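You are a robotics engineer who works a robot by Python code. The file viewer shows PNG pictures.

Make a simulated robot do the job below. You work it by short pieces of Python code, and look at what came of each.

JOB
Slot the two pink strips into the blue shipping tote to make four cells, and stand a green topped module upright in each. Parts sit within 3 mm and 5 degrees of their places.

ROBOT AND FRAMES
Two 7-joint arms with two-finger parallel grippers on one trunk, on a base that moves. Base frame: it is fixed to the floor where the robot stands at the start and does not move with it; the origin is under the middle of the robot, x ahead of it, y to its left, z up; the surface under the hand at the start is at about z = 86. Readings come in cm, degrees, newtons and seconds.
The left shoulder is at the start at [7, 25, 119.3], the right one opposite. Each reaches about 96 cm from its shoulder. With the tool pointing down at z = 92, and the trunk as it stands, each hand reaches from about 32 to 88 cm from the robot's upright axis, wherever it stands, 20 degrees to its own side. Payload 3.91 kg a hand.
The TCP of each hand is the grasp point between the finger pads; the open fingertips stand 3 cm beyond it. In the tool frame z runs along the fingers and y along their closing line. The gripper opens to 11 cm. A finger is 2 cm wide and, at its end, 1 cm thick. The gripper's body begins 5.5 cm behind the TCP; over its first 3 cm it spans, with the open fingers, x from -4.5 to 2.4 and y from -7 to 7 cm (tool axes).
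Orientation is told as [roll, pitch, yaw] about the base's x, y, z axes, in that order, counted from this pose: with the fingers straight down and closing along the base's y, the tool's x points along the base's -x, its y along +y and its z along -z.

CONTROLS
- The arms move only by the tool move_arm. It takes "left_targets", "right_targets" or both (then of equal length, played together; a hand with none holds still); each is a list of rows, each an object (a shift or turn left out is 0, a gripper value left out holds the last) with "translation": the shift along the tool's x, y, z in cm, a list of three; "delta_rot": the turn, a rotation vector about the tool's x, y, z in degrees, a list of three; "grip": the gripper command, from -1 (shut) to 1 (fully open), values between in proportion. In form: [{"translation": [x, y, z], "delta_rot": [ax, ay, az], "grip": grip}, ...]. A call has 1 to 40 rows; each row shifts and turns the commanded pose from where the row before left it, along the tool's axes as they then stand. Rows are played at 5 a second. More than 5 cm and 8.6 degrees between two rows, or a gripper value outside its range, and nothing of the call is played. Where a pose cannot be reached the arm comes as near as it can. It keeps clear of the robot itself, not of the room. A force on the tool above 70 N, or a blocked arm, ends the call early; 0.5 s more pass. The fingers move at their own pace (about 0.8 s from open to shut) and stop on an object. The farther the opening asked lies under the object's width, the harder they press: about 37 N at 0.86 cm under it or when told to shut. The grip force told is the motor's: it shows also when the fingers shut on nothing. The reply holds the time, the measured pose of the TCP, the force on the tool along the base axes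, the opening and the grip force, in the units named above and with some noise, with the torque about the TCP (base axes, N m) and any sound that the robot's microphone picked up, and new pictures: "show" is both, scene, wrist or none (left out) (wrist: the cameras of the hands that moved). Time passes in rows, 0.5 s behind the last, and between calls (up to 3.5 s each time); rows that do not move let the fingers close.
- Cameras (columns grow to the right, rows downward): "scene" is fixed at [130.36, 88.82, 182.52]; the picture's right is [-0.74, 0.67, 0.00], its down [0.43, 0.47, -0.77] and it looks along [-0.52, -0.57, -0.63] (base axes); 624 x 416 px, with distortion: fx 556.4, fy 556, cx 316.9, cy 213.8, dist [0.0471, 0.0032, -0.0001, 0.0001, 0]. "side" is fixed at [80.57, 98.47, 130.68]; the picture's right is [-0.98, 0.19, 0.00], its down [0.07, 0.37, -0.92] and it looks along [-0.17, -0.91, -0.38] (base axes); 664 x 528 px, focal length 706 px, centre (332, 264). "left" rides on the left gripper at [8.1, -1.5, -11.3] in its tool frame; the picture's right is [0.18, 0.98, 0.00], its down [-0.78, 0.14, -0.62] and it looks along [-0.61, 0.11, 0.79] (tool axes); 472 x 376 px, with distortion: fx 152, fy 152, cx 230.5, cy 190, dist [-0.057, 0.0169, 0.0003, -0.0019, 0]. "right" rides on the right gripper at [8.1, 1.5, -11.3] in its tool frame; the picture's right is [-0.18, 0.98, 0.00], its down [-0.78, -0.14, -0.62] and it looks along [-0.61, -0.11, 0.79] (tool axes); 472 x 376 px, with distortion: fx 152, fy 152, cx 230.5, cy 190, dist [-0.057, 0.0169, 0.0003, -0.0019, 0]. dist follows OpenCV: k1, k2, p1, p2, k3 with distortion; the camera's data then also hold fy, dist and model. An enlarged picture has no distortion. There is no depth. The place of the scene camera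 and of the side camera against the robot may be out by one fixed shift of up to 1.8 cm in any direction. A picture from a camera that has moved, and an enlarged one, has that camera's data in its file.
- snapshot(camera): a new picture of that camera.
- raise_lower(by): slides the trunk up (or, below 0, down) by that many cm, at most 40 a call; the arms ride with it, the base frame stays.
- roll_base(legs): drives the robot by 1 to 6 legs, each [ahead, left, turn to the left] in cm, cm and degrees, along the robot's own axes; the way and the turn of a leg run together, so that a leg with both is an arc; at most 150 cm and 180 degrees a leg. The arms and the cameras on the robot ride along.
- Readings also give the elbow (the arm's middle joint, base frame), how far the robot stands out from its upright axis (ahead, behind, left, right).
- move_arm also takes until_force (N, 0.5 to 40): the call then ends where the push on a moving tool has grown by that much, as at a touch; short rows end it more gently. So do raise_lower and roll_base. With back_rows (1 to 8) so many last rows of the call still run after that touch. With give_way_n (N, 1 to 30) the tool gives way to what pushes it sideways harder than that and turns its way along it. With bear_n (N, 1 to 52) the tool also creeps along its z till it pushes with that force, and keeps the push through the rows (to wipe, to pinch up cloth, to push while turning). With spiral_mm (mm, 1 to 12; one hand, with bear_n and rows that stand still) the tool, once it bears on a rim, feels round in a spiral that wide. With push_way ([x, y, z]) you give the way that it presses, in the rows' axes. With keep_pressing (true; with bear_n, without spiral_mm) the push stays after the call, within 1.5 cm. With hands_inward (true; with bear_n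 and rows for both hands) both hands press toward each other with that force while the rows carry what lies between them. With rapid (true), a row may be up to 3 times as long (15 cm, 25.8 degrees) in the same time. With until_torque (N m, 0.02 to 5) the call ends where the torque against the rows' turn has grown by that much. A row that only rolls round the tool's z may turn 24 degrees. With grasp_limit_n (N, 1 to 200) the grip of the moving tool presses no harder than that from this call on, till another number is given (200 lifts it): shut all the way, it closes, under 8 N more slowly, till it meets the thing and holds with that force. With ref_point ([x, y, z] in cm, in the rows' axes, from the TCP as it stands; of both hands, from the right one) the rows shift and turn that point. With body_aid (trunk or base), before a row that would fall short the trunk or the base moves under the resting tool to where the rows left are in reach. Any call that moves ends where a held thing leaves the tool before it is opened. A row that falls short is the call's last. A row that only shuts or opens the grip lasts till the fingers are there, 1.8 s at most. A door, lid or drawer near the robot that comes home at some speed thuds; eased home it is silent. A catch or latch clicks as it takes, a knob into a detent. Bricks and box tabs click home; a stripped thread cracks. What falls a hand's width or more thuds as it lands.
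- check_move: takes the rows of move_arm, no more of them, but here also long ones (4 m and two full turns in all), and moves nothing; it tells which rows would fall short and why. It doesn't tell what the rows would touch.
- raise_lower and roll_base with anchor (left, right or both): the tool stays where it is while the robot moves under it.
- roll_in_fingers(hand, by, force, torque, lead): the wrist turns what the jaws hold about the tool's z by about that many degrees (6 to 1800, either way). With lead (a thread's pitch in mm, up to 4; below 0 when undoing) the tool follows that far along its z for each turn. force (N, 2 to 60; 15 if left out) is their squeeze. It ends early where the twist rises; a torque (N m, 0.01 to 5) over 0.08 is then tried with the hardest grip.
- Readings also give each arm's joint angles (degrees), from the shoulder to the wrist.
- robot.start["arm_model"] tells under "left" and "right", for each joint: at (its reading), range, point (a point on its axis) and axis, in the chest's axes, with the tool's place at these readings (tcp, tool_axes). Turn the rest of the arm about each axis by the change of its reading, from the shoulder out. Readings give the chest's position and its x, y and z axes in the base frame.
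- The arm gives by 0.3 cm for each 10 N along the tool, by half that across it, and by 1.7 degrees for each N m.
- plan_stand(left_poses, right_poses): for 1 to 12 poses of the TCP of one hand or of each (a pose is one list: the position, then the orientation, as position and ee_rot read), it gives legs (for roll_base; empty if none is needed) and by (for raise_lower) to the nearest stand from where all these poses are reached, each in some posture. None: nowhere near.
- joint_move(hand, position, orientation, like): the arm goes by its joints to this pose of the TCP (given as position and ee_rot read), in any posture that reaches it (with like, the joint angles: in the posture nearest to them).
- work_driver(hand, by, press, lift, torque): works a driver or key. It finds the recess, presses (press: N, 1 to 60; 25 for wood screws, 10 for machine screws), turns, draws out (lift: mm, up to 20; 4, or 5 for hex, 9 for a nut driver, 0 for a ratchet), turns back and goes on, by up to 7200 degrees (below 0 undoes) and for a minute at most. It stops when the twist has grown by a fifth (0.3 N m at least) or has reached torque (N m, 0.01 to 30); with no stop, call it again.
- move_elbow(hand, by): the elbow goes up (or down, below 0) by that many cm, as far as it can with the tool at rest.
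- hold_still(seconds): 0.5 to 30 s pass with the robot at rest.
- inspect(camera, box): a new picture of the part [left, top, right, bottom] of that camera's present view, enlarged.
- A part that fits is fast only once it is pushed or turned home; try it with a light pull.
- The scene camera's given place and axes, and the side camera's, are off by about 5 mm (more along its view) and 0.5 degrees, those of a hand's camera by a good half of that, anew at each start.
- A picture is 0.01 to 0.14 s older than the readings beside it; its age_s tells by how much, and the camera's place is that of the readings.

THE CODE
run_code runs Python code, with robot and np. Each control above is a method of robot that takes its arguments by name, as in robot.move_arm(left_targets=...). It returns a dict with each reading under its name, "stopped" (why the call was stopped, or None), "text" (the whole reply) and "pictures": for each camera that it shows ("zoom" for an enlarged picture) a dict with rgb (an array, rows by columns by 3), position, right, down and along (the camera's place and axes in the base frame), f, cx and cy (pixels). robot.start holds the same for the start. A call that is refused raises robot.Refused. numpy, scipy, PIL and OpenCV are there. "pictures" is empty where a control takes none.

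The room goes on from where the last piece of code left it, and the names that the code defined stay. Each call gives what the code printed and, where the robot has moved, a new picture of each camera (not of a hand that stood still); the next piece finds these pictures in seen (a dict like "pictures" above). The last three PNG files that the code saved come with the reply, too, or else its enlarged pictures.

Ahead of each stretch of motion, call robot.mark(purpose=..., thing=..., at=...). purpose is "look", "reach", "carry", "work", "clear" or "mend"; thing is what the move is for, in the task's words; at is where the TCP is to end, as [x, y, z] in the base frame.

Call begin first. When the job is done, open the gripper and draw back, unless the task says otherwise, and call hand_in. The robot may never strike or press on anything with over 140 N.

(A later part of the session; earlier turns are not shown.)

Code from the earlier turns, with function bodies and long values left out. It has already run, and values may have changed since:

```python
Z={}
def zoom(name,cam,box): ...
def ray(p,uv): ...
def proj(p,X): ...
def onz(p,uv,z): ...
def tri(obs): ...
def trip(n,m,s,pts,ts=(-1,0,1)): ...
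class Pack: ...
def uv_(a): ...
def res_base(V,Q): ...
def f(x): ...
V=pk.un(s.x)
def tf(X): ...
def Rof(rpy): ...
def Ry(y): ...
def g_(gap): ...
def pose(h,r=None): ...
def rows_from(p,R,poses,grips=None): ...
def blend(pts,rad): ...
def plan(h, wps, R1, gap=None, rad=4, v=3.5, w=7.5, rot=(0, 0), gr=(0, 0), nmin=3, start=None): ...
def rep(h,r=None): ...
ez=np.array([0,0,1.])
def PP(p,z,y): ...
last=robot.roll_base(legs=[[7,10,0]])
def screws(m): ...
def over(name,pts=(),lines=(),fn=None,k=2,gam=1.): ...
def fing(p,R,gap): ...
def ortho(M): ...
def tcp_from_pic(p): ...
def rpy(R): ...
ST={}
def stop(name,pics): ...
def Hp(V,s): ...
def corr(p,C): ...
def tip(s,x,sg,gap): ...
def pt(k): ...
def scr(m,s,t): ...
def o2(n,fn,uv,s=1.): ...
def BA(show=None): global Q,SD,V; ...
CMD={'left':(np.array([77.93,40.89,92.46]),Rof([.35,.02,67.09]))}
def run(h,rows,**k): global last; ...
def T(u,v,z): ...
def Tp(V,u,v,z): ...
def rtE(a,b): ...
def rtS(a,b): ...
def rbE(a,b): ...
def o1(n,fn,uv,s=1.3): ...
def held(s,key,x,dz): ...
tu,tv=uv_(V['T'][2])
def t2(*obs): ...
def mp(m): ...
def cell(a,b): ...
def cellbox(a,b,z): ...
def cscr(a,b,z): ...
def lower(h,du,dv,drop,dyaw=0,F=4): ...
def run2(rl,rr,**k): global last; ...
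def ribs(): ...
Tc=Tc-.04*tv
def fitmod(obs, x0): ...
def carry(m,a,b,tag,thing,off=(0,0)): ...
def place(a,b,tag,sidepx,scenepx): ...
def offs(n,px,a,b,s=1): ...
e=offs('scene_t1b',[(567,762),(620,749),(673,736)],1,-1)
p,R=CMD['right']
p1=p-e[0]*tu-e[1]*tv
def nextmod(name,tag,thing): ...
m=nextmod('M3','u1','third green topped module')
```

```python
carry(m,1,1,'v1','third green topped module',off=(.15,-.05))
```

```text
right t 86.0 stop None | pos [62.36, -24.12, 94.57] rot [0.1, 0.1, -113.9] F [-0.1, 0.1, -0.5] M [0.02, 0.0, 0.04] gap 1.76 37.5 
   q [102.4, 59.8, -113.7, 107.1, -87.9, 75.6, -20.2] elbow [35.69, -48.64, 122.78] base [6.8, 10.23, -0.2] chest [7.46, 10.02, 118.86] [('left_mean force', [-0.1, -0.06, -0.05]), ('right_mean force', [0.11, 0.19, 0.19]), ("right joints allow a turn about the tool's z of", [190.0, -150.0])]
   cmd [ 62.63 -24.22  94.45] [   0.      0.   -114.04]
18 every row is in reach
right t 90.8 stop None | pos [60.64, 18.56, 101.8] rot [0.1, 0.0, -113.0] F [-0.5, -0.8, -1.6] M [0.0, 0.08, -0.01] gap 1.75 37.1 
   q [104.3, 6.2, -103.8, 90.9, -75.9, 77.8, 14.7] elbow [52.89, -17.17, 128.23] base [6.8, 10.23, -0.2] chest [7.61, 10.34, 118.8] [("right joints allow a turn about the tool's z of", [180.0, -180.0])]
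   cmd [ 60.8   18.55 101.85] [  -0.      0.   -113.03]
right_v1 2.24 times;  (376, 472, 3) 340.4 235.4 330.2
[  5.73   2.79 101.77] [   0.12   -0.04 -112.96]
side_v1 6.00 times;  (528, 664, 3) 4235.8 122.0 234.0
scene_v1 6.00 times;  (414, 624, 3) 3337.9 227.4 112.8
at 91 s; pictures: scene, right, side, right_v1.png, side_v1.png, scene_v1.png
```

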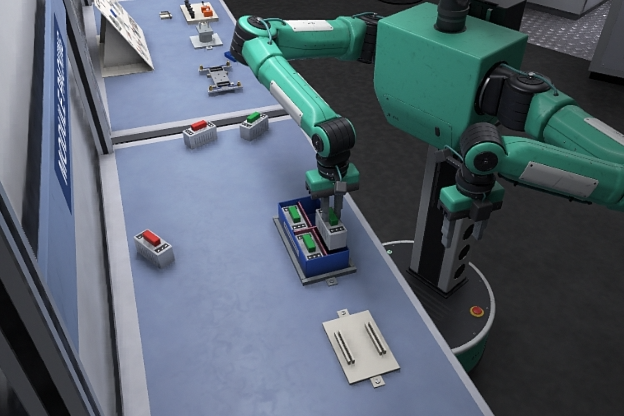

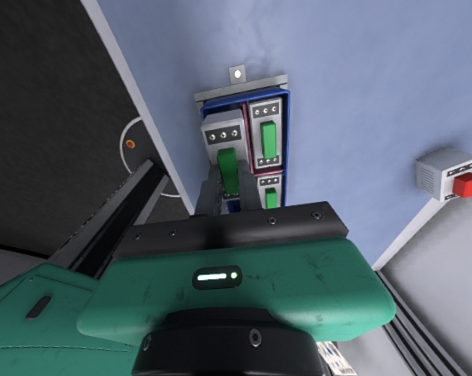

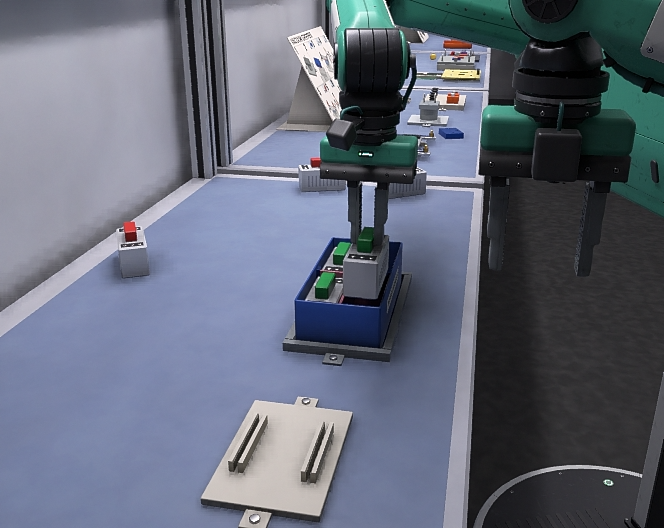

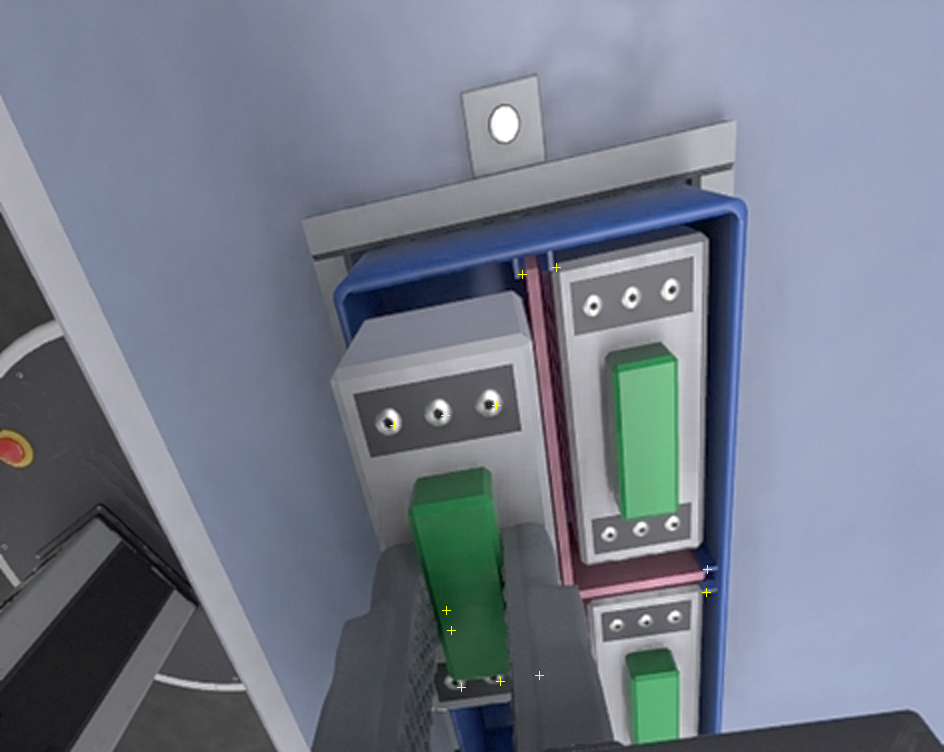

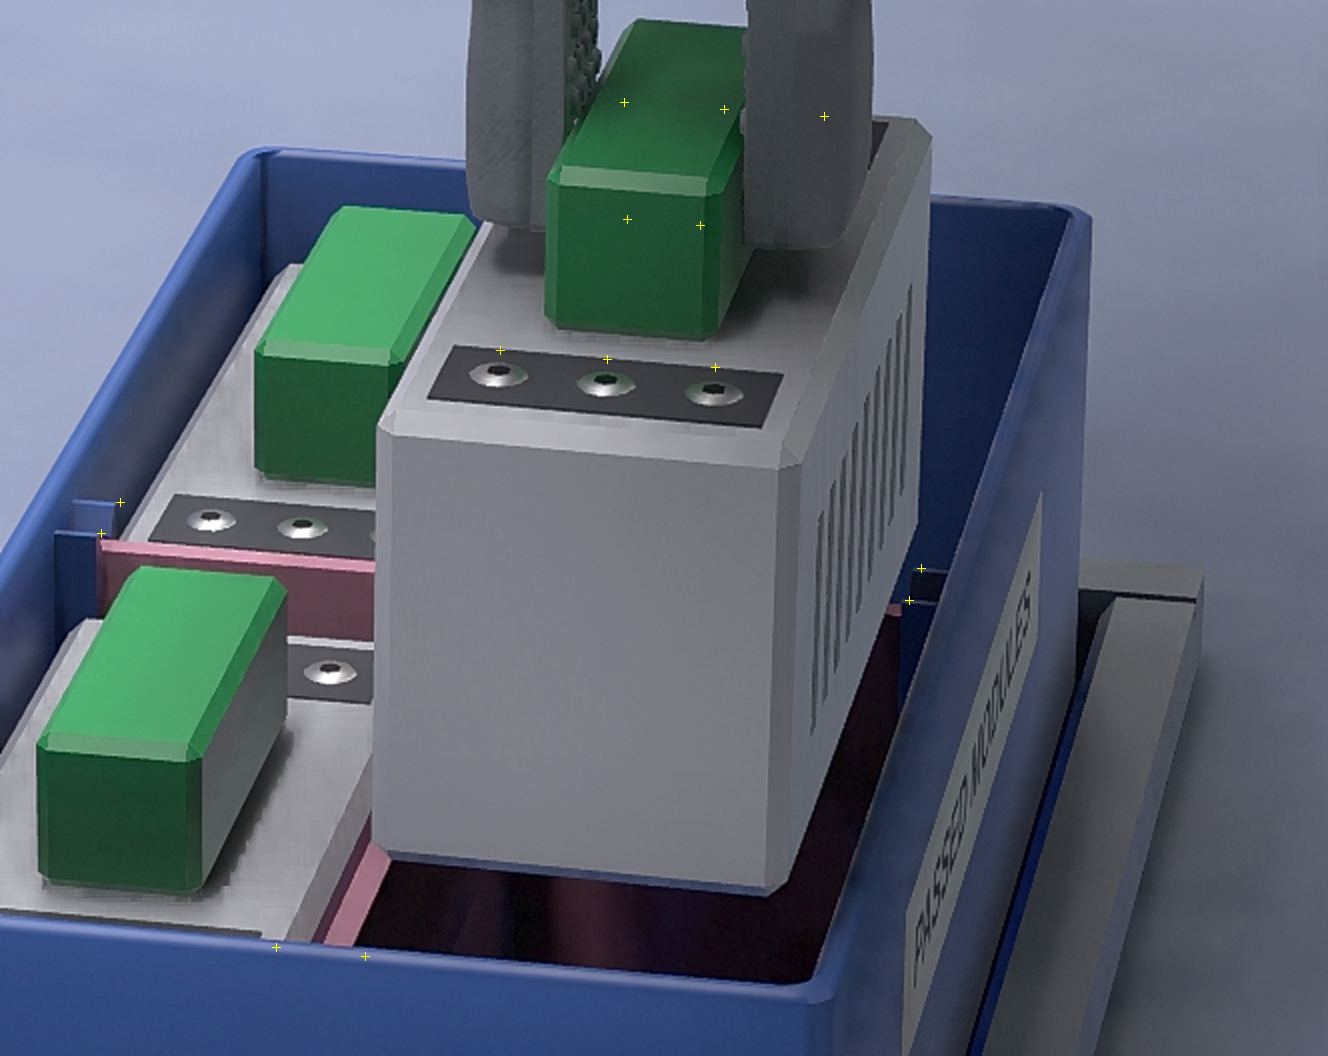

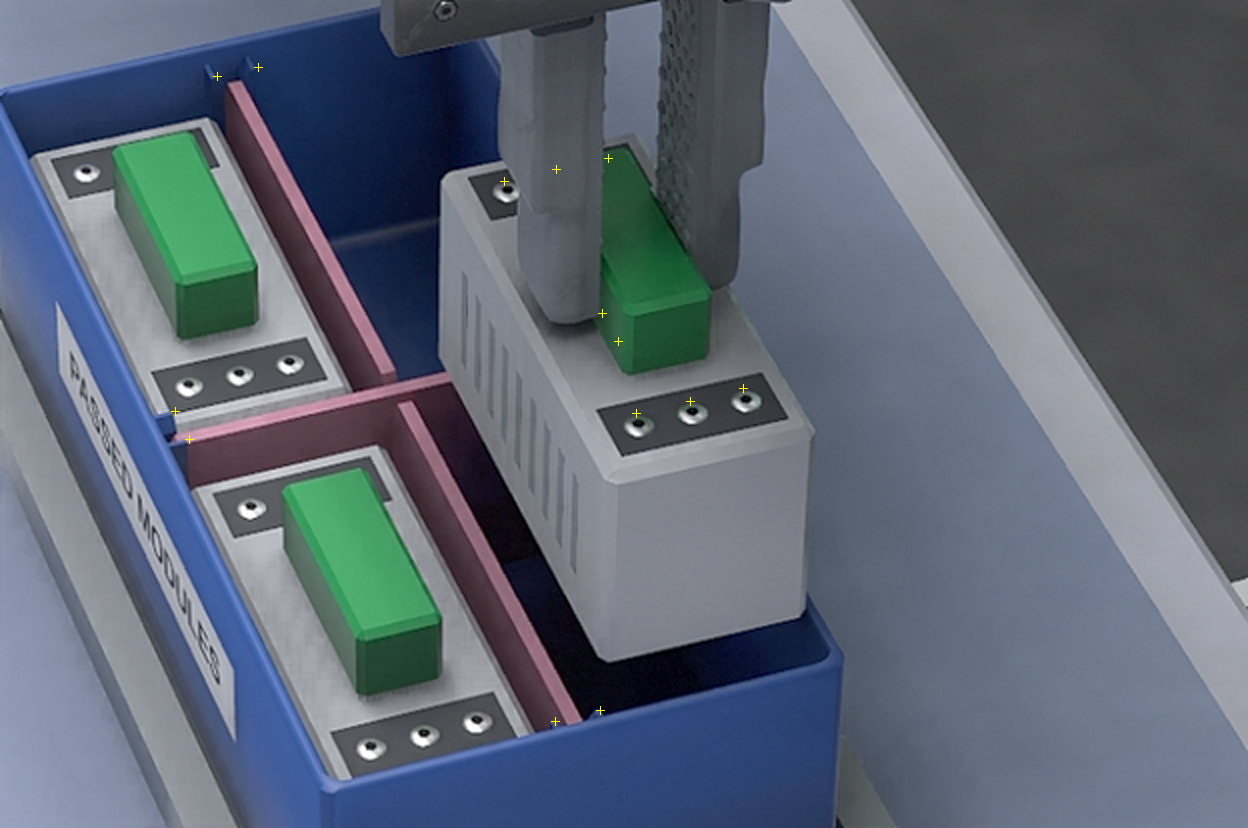

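```python
Tc=Tc-.06*tv;V['T'][:2]=Tc[:2]
def place(a,b,tag,sidepx,scenepx,drift=(-.1,-.06)):
    X=np.array([t2(('side_'+tag,p),('scene_'+tag,q))[0] for p,q in zip(sidepx,scenepx)]);print(X)
    e=X.mean(0)-[a*5.67+3.71,b*2.67,0];print(e);assert np.abs(e[:2]).max()<.45
    lower('right',-e[0]-drift[0],-e[1]-drift[1],e[2]-91.38)
    zoom('right_'+tag+'b','right',[130,50,330,210]);over('right_'+tag+'b',cscr(a,b,91.38)+ribs(),gam=.7)
    zoom('scene_'+tag+'b','scene',[262,193,366,262]);over('scene_'+tag+'b',cscr(a,b,91.38)+ribs(),gam=.7)
place(1,1,'v1',[(498,370),(605,380),(714,389)],[(639,423),(692,411),(746,398)])
```

```text
[[ 9.51  1.64 98.28]
 [ 9.49  2.74 98.25]
 [ 9.48  3.85 98.24]]
[ 0.12  0.07 98.26]
right t 94.8 stop stopped in row 18 (right hand): the force on the tool changed by as much as was asked; the commanded pose now lies on the row's line, as far along as the tool got | pos [60.8, 18.56, 94.94] rot [0.0, 0.0, -113.0] F [-0.1, -0.1, -0.2] M [0.04, 0.07, 0.02] gap 1.75 37.2 
   q [99.0, 5.4, -107.6, 90.6, -81.1, 73.2, 15.7] elbow [53.68, -16.75, 124.61] base [6.8, 10.23, -0.2] chest [7.6, 10.32, 118.8] [("right joints allow a turn about the tool's z of", [160.0, -180.0]), ('stopped in row 18 (right hand)', "the force on the tool changed by as much as was asked; the commanded pose now lies on the row's line, as far along as the tool got")]
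   cmd [60.81 18.54 94.47] [  -0.      0.   -113.03]
right_v1b 2.24 times;  (376, 472, 3) 340.4 235.4 330.2
scene_v1b 6.00 times;  (414, 624, 3) 3337.9 329.2 124.5
at 95 s; pictures: scene, right, side, right_v1b.png, scene_v1b.png
```

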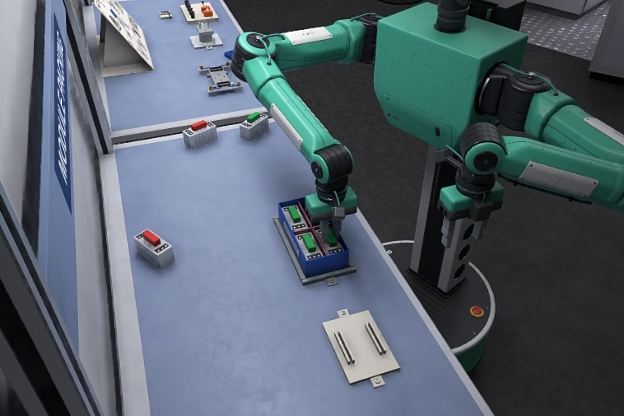

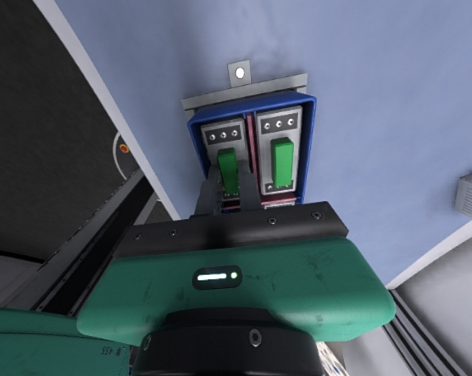

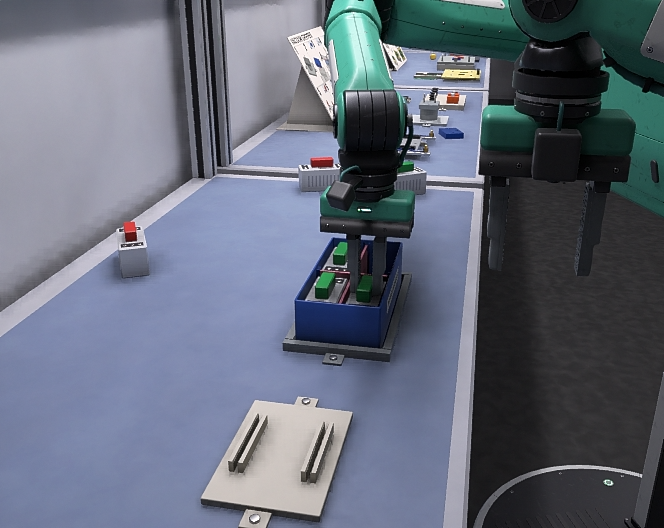

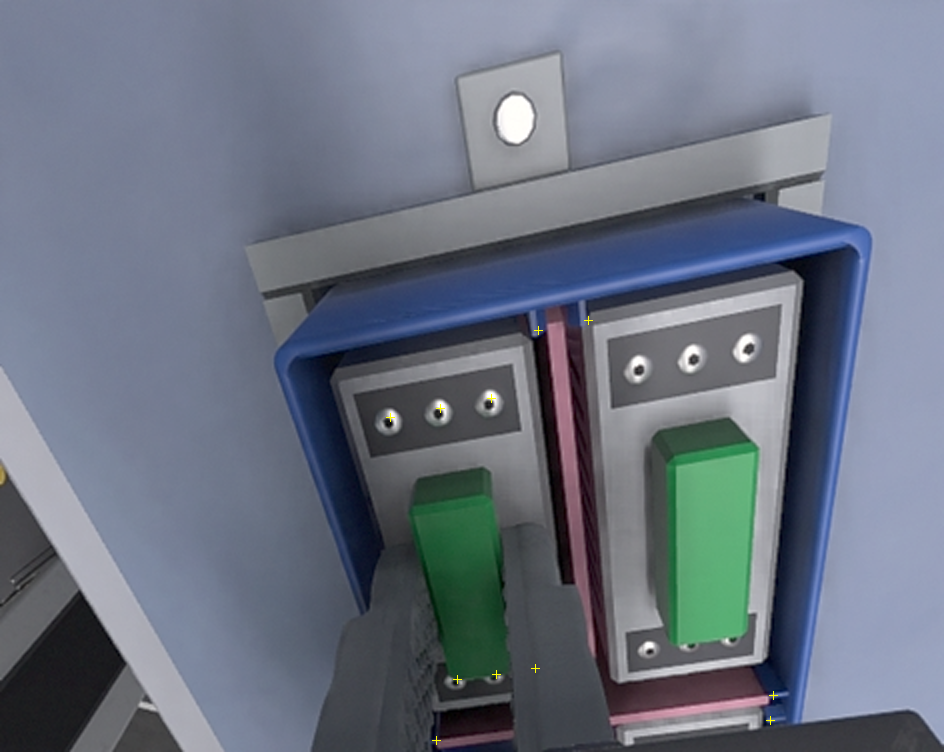

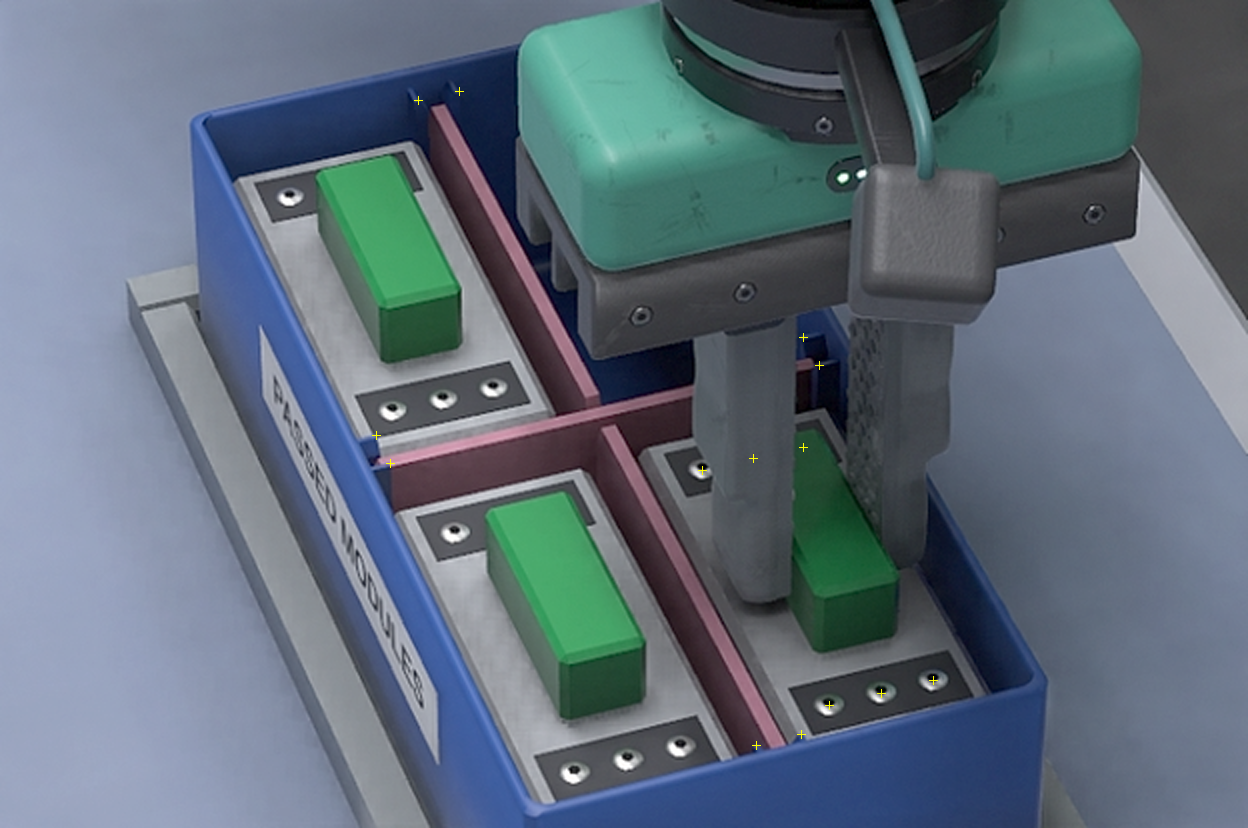

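```python
m=nextmod('M4','w1','fourth green topped module')
```

```text
right t 95.3 stop None | pos [60.76, 18.52, 94.95] rot [0.0, 0.0, -113.0] F [-0.2, 0.1, 0.4] M [0.0, -0.04, 0.0] gap 2.43 0.1 
   q [99.0, 5.4, -107.6, 90.7, -81.0, 73.2, 15.7] elbow [53.68, -16.75, 124.61] base [6.81, 10.23, -0.2] chest [7.6, 10.33, 118.8] [('left_mean force', [-0.19, -0.08, -0.15]), ('right_mean force', [-0.14, -0.25, -0.2]), ("right joints allow a turn about the tool's z of", [160.0, -180.0])]
   cmd [60.81 18.54 94.94] [  -0.      0.   -113.03]
24 every row is in reach
right t 101.1 stop None | pos [38.82, -40.27, 94.71] rot [0.0, 0.1, -166.7] F [-1.2, -0.4, -0.1] M [0.03, -0.02, -0.01] gap 3.64 0.0 
   q [116.6, 110.2, -119.8, 131.2, -99.8, 92.3, 9.9] elbow [3.66, -53.14, 112.55] base [6.8, 10.23, -0.2] chest [7.25, 9.95, 118.88] [("right joints allow a turn about the tool's z of", [160.0, -180.0])]
   cmd [ 38.95 -40.26  94.45] [   0.      0.   -166.49]
right_w1 2.78 times;  (376, 472, 3) 422.2 221.5 347.9
[ 38.71 -40.34  94.59] [   0.05    0.08 -166.58]
scene_w1 6.00 times;  (414, 624, 3) 3337.9 329.2 124.5
at 101 s; pictures: scene, right, side, right_w1.png, scene_w1.png
```

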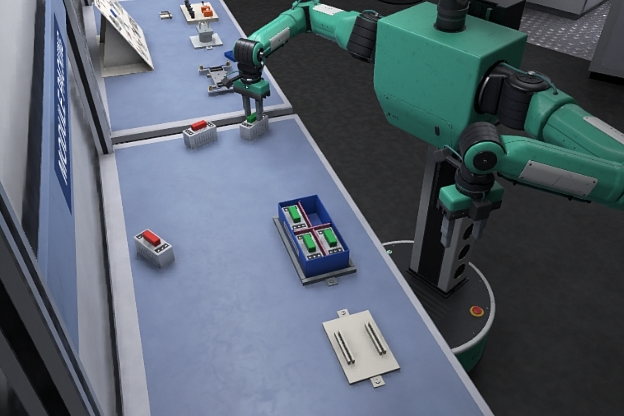

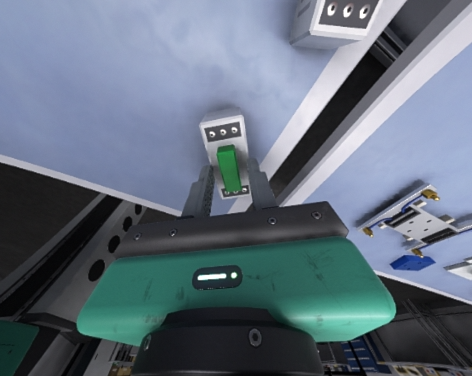

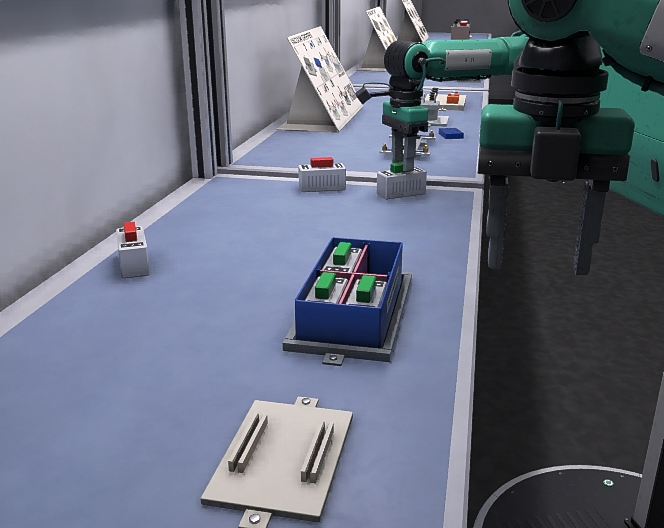

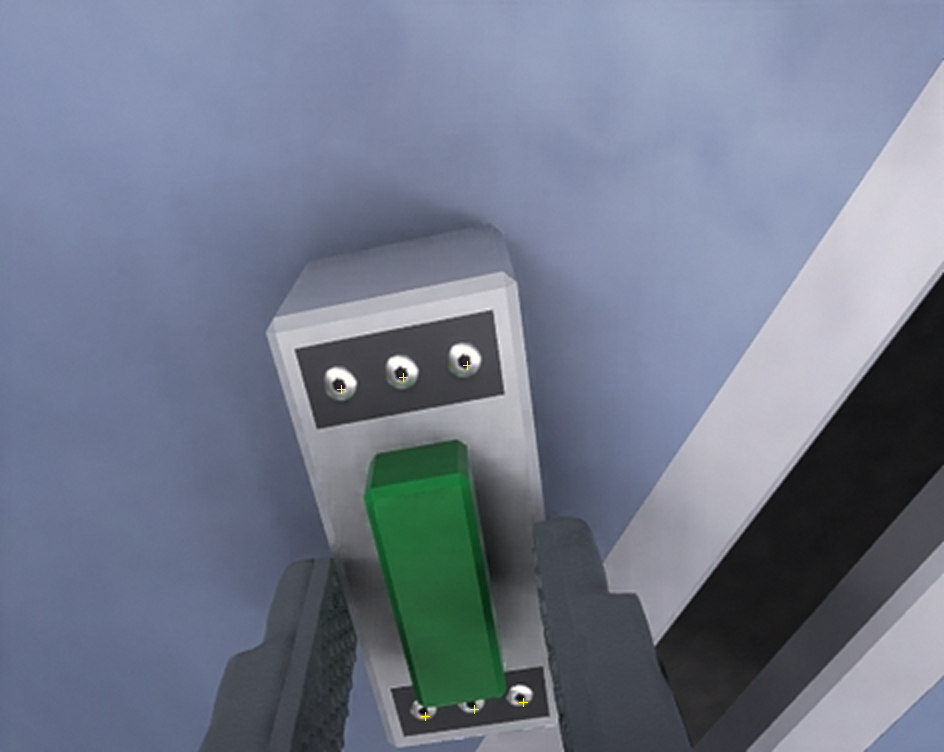

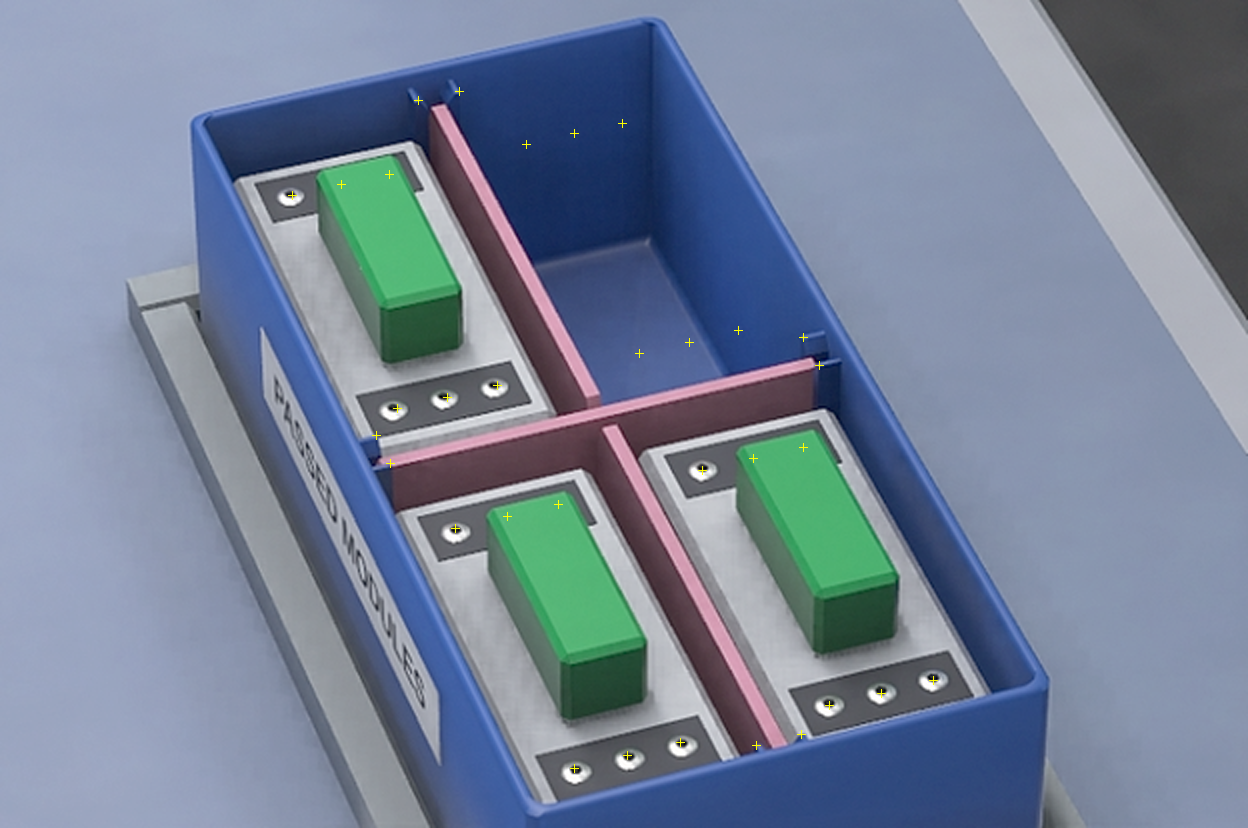

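```python
carry(m,-1,1,'x1','fourth green topped module',off=(-.1,-.05))
```

```text
right t 101.7 stop None | pos [38.83, -40.23, 94.74] rot [0.0, 0.0, -166.7] F [1.0, -0.8, -0.2] M [0.03, -0.03, -0.03] gap 1.75 36.8 
   q [116.6, 110.1, -119.7, 131.3, -99.7, 92.3, 10.0] elbow [3.66, -53.14, 112.55] base [6.8, 10.23, -0.2] chest [7.24, 9.94, 118.88] [('left_mean force', [0.37, 0.18, 0.35]), ('right_mean force', [0.0, -0.48, 0.45]), ("right joints allow a turn about the tool's z of", [160.0, -180.0])]
   cmd [ 38.95 -40.26  94.45] [   0.      0.   -166.49]
21 every row is in reach
right t 107.0 stop None | pos [56.22, 7.86, 101.71] rot [0.1, -0.5, -113.1] F [-0.2, -0.6, -1.8] M [0.03, 0.01, 0.01] gap 1.74 37.2 
   q [104.8, 22.2, -103.4, 110.0, -79.7, 78.6, 18.4] elbow [50.96, -28.07, 127.95] base [6.8, 10.23, -0.2] chest [7.45, 10.15, 118.82] [("right joints allow a turn about the tool's z of", [180.0, -190.0])]
   cmd [ 56.32   7.87 101.85] [  -0.     -0.   -113.03]
right_x1 2.24 times;  (376, 472, 3) 340.4 235.4 330.2
[ -5.93   2.68 101.67] [   0.09   -0.45 -113.06]
side_x1 6.00 times;  (528, 664, 3) 4235.8 44.0 414.0
scene_x1 6.00 times;  (414, 624, 3) 3337.9 323.2 280.8
at 107 s; pictures: scene, right, side, right_x1.png, side_x1.png, scene_x1.png
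```

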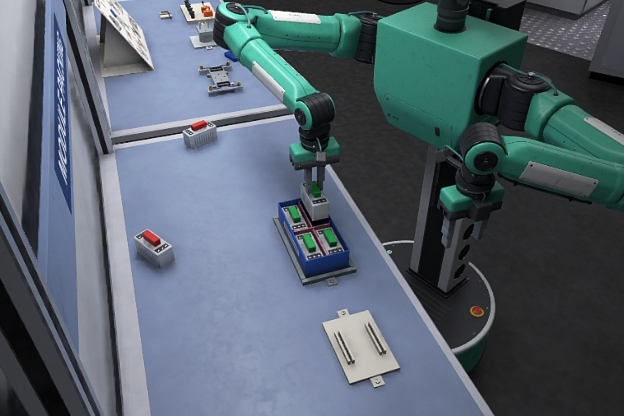

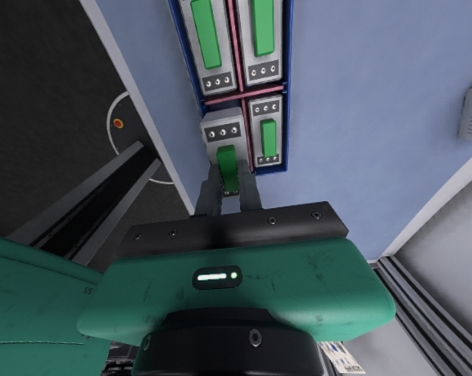

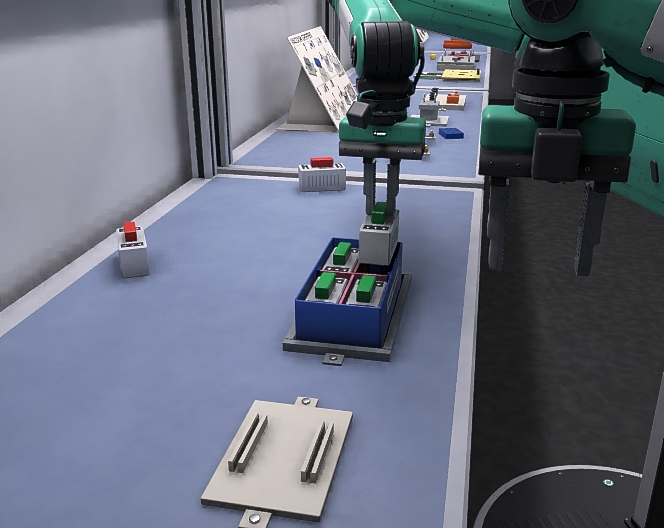

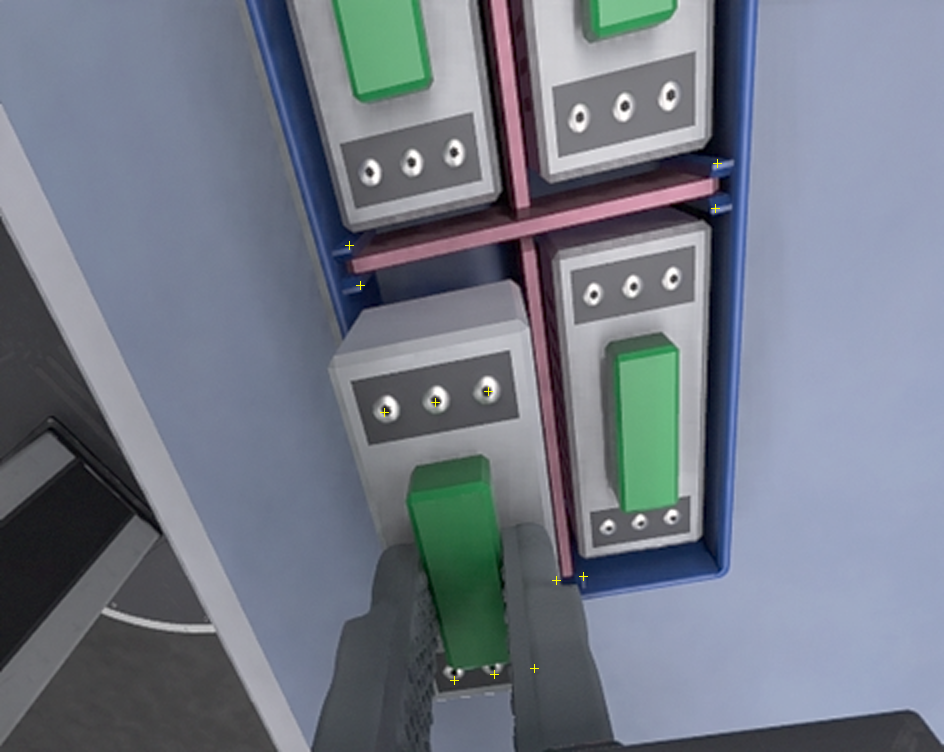

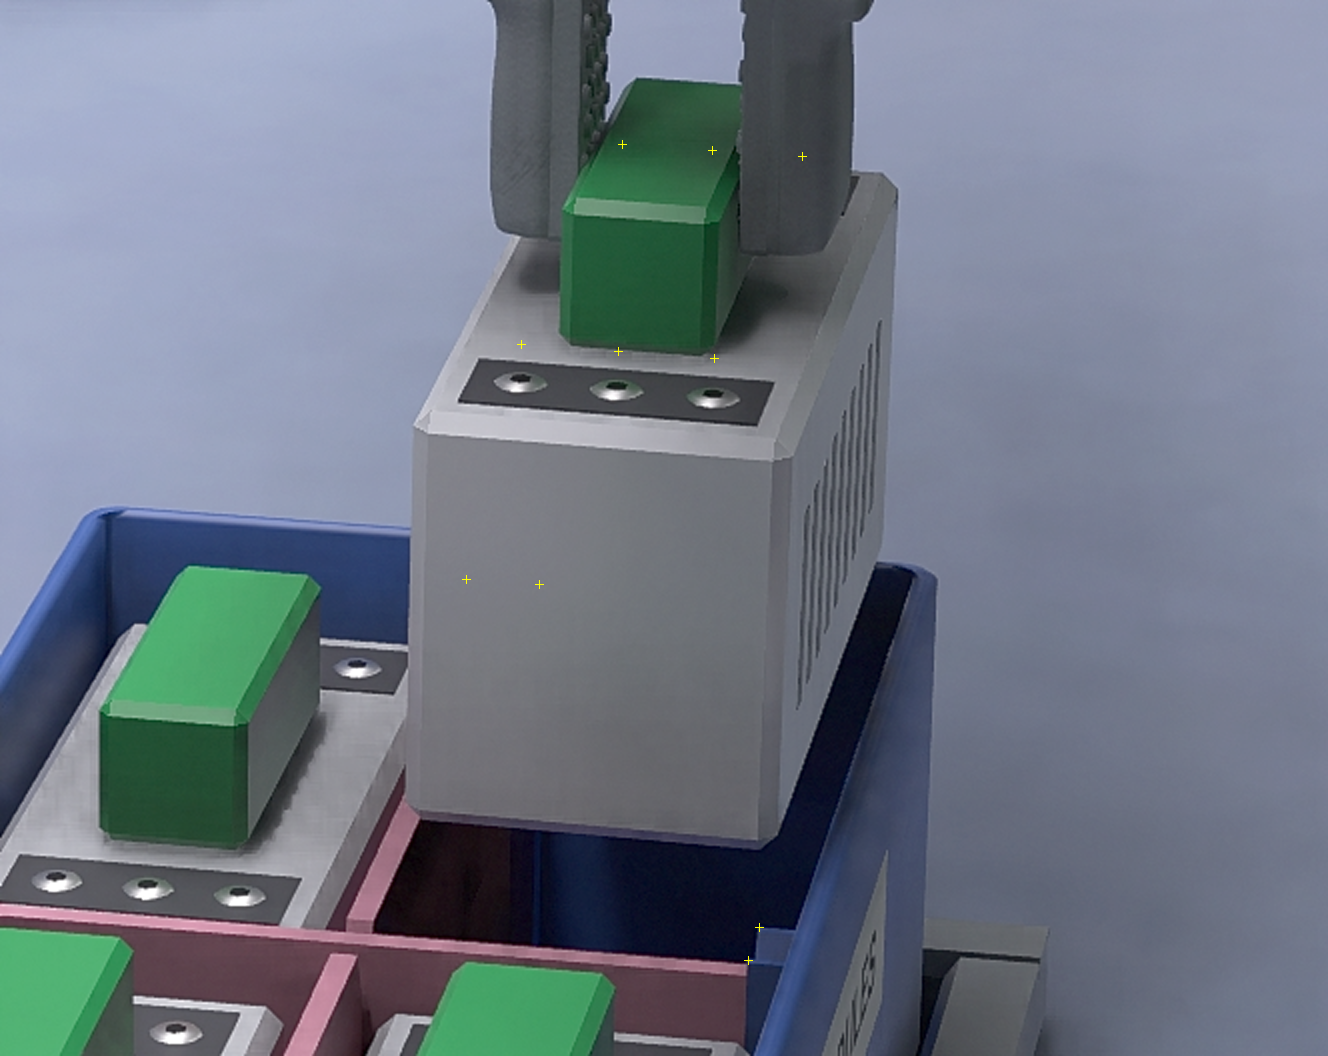

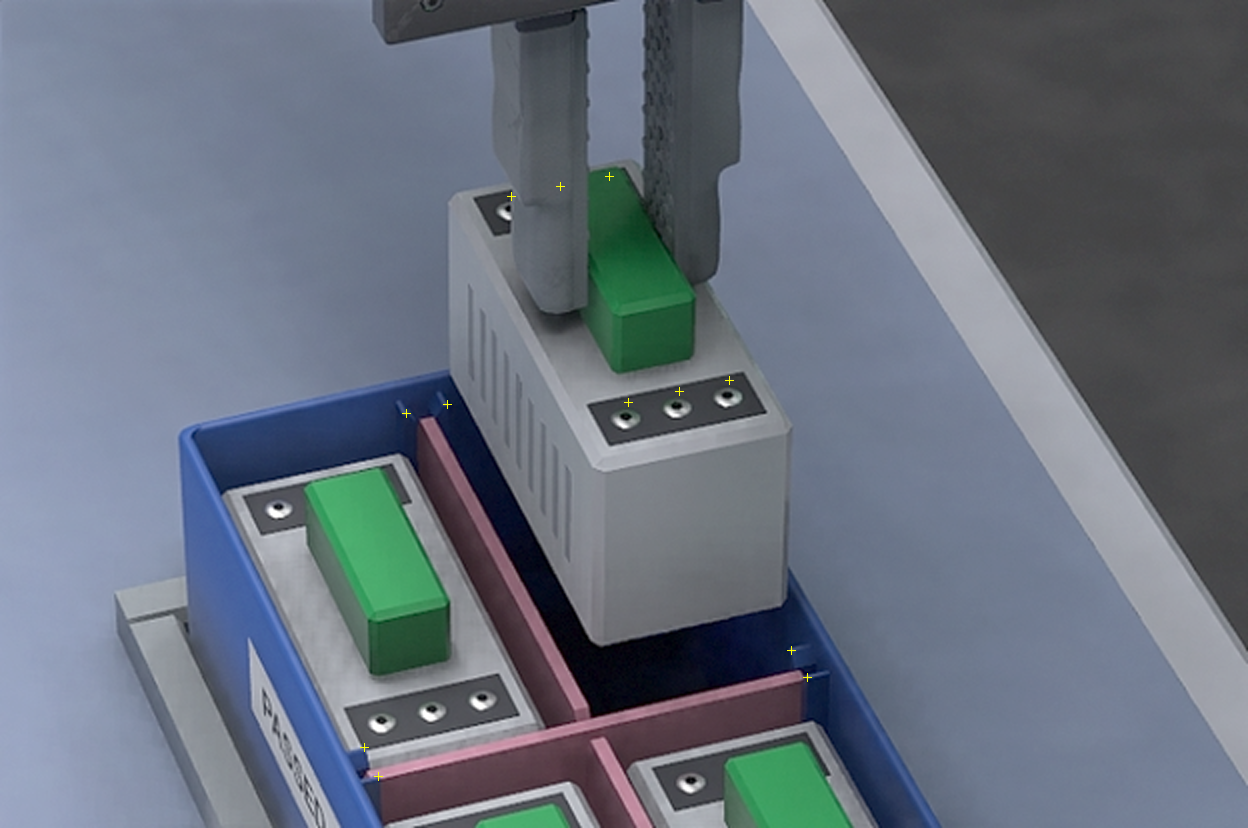

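```python
place(-1,1,'x1',[(520,379),(616,386),(713,394)],[(626,416),(677,405),(728,394)])
```

```text
[[-2.04  1.56 97.99]
 [-2.04  2.66 97.99]
 [-2.05  3.77 97.98]]
[-0.08 -0.01 97.99]
right t 111.2 stop stopped in row 18 (right hand): the force on the tool changed by as much as was asked; the commanded pose now lies on the row's line, as far along as the tool got | pos [56.25, 7.92, 95.11] rot [0.1, -0.3, -113.0] F [1.2, 0.9, -0.9] M [0.05, 0.03, 0.02] gap 1.74 36.8 
   q [99.2, 21.1, -107.2, 109.4, -86.4, 74.4, 19.7] elbow [51.91, -27.16, 124.5] base [6.8, 10.23, -0.2] chest [7.44, 10.16, 118.82] [("right joints allow a turn about the tool's z of", [150.0, -190.0]), ('stopped in row 18 (right hand)', "the force on the tool changed by as much as was asked; the commanded pose now lies on the row's line, as far along as the tool got")]
   cmd [56.33  8.06 94.74] [  -0.     -0.   -113.03]
right_x1b 2.24 times;  (376, 472, 3) 340.4 235.4 330.2
scene_x1b 6.00 times;  (414, 624, 3) 3337.9 329.2 124.5
at 111 s; pictures: scene, right, side, right_x1b.png, scene_x1b.png
```

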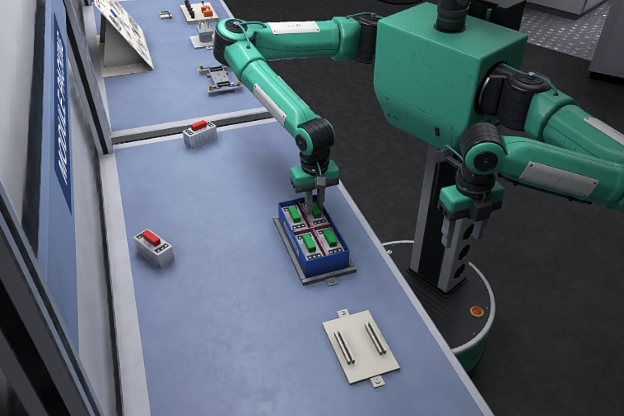

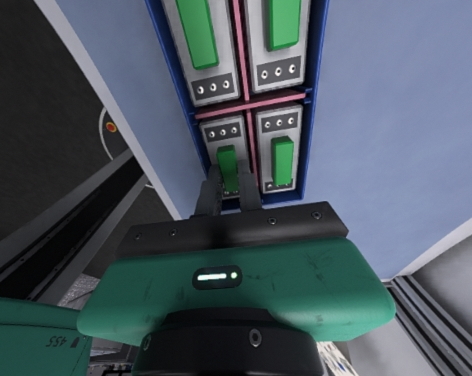

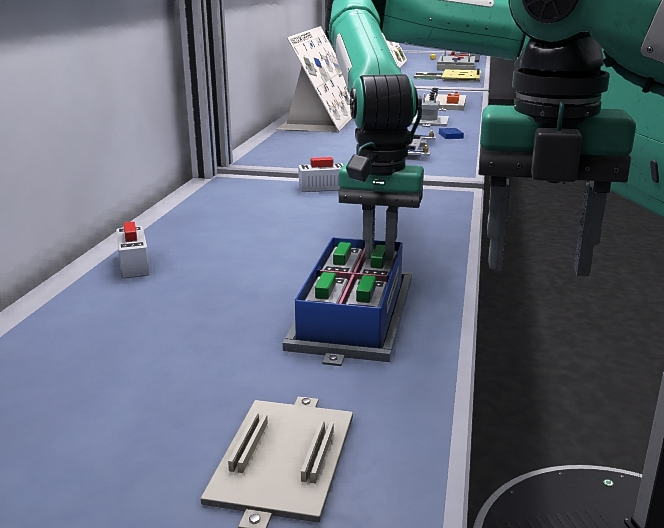

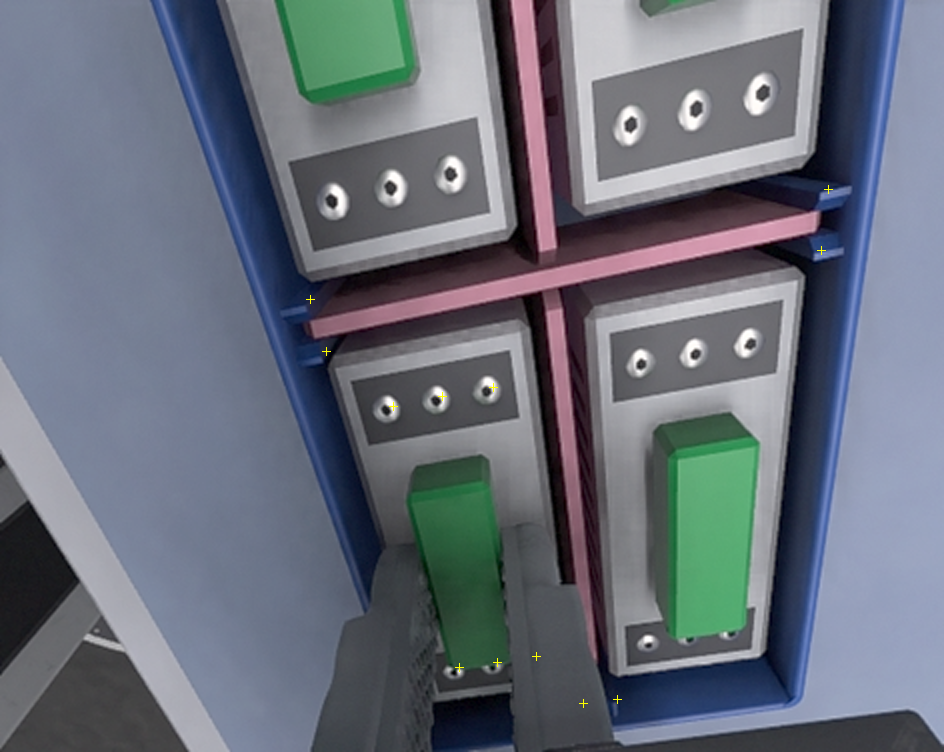

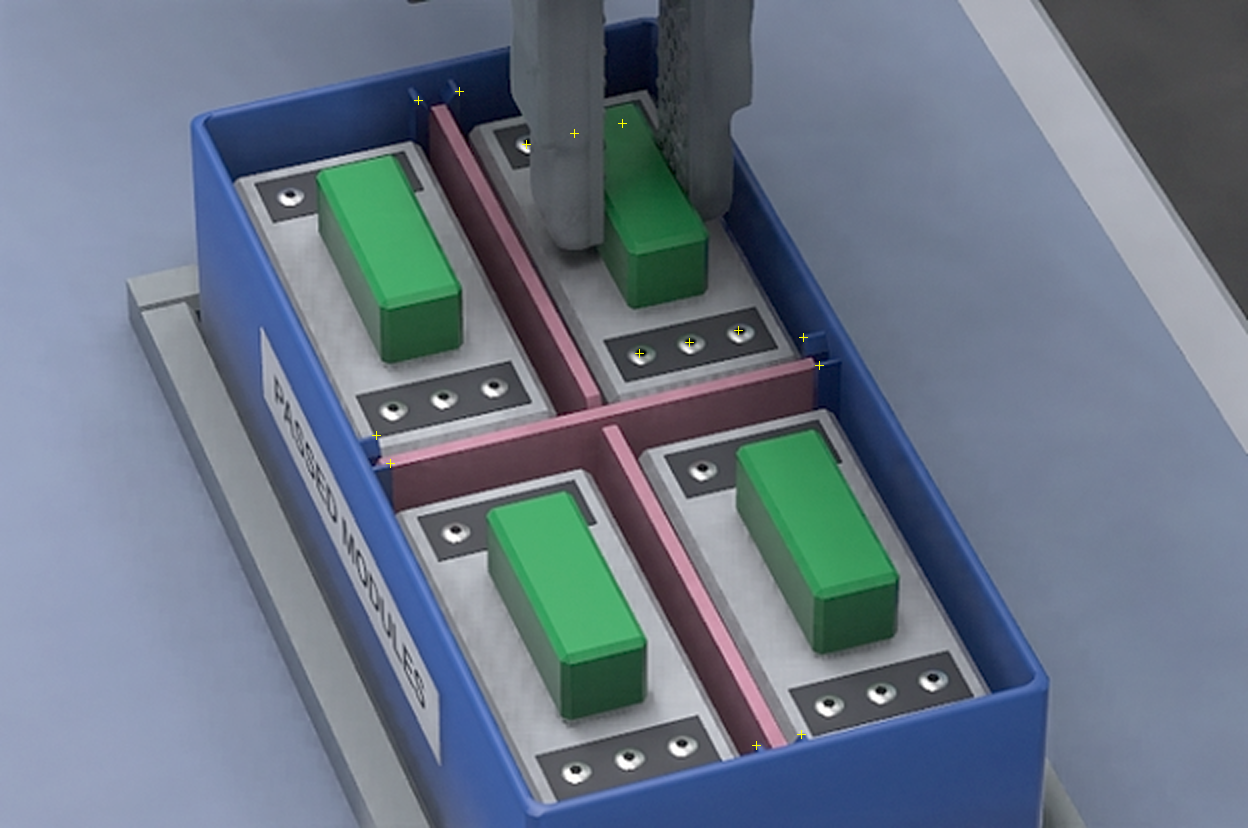

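```python
p0=CMD['right'][0]*[1,1,0];end=p0-10*tu+113*ez
robot.mark(purpose='clear',thing='packed blue tote',at=[float(x) for x in end])
run('right',[{'grip':g_(2.4)}]);assert last['right_finger_gap']>2.2
rows=plan('right',[p0+104*ez,end],CMD['right'][1],gap=11,rad=4,gr=(5,0),start=CMD['right'])
assert min(r['grip'] for r in rows)>=g_(2.39)
run('right',rows)
pts=sum([cscr(a,b,91.38) for a in(-1,1) for b in(-1,1)],[])
zoom('scene_z','scene',[262,193,366,262]);over('scene_z',pts+ribs(),gam=.8)
zoom('side_z','side',[295,232,405,320]);over('side_z',pts+ribs()+[T(0,-4.6,91.82),T(0,4.6,91.82),T(-10.73,0,91.82),T(7,0,91.82)],gam=.8)
Z['scene_all']=dict(robot.snapshot(camera='scene')['pictures']['scene'],cam='scene');over('scene_all',screws('R1')+screws('R2'))
```

```text
right t 111.7 stop None | pos [56.21, 7.87, 95.14] rot [0.0, -0.4, -113.1] F [0.7, -0.5, -0.2] M [-0.01, 0.0, -0.02] gap 2.45 0.1 
   q [99.2, 21.2, -107.2, 109.5, -86.4, 74.4, 19.7] elbow [51.72, -27.73, 124.26] base [6.81, 10.23, -0.2] chest [7.43, 10.16, 118.82] [('left_mean force', [-0.06, -0.13, 0.04]), ('right_mean force', [0.29, -0.22, 0.06]), ("right joints allow a turn about the tool's z of", [150.0, -190.0])]
   cmd [56.33  8.06 95.11] [  -0.     -0.   -113.03]
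right t 114.0 stop None | pos [52.26, -1.28, 113.16] rot [0.1, -0.1, -113.0] F [0.1, -0.8, 1.0] M [0.02, -0.01, 0.01] gap 11.0 0.0 
   q [114.4, 37.3, -95.5, 119.7, -68.9, 88.8, 14.4] elbow [44.5, -37.86, 132.34] base [6.8, 10.23, -0.2] chest [7.41, 10.12, 118.84] [("right joints allow a turn about the tool's z of", [190.0, -190.0])]
   cmd [ 52.42  -1.15 113.  ] [  -0.     -0.   -113.03]
scene_z 6.00 times;  (414, 624, 3) 3337.9 329.2 124.5
side_z 6.00 times;  (528, 664, 3) 4235.8 224.0 192.0
at 114 s; pictures: scene, right, side, scene_z.png, side_z.png, scene_all.png
```

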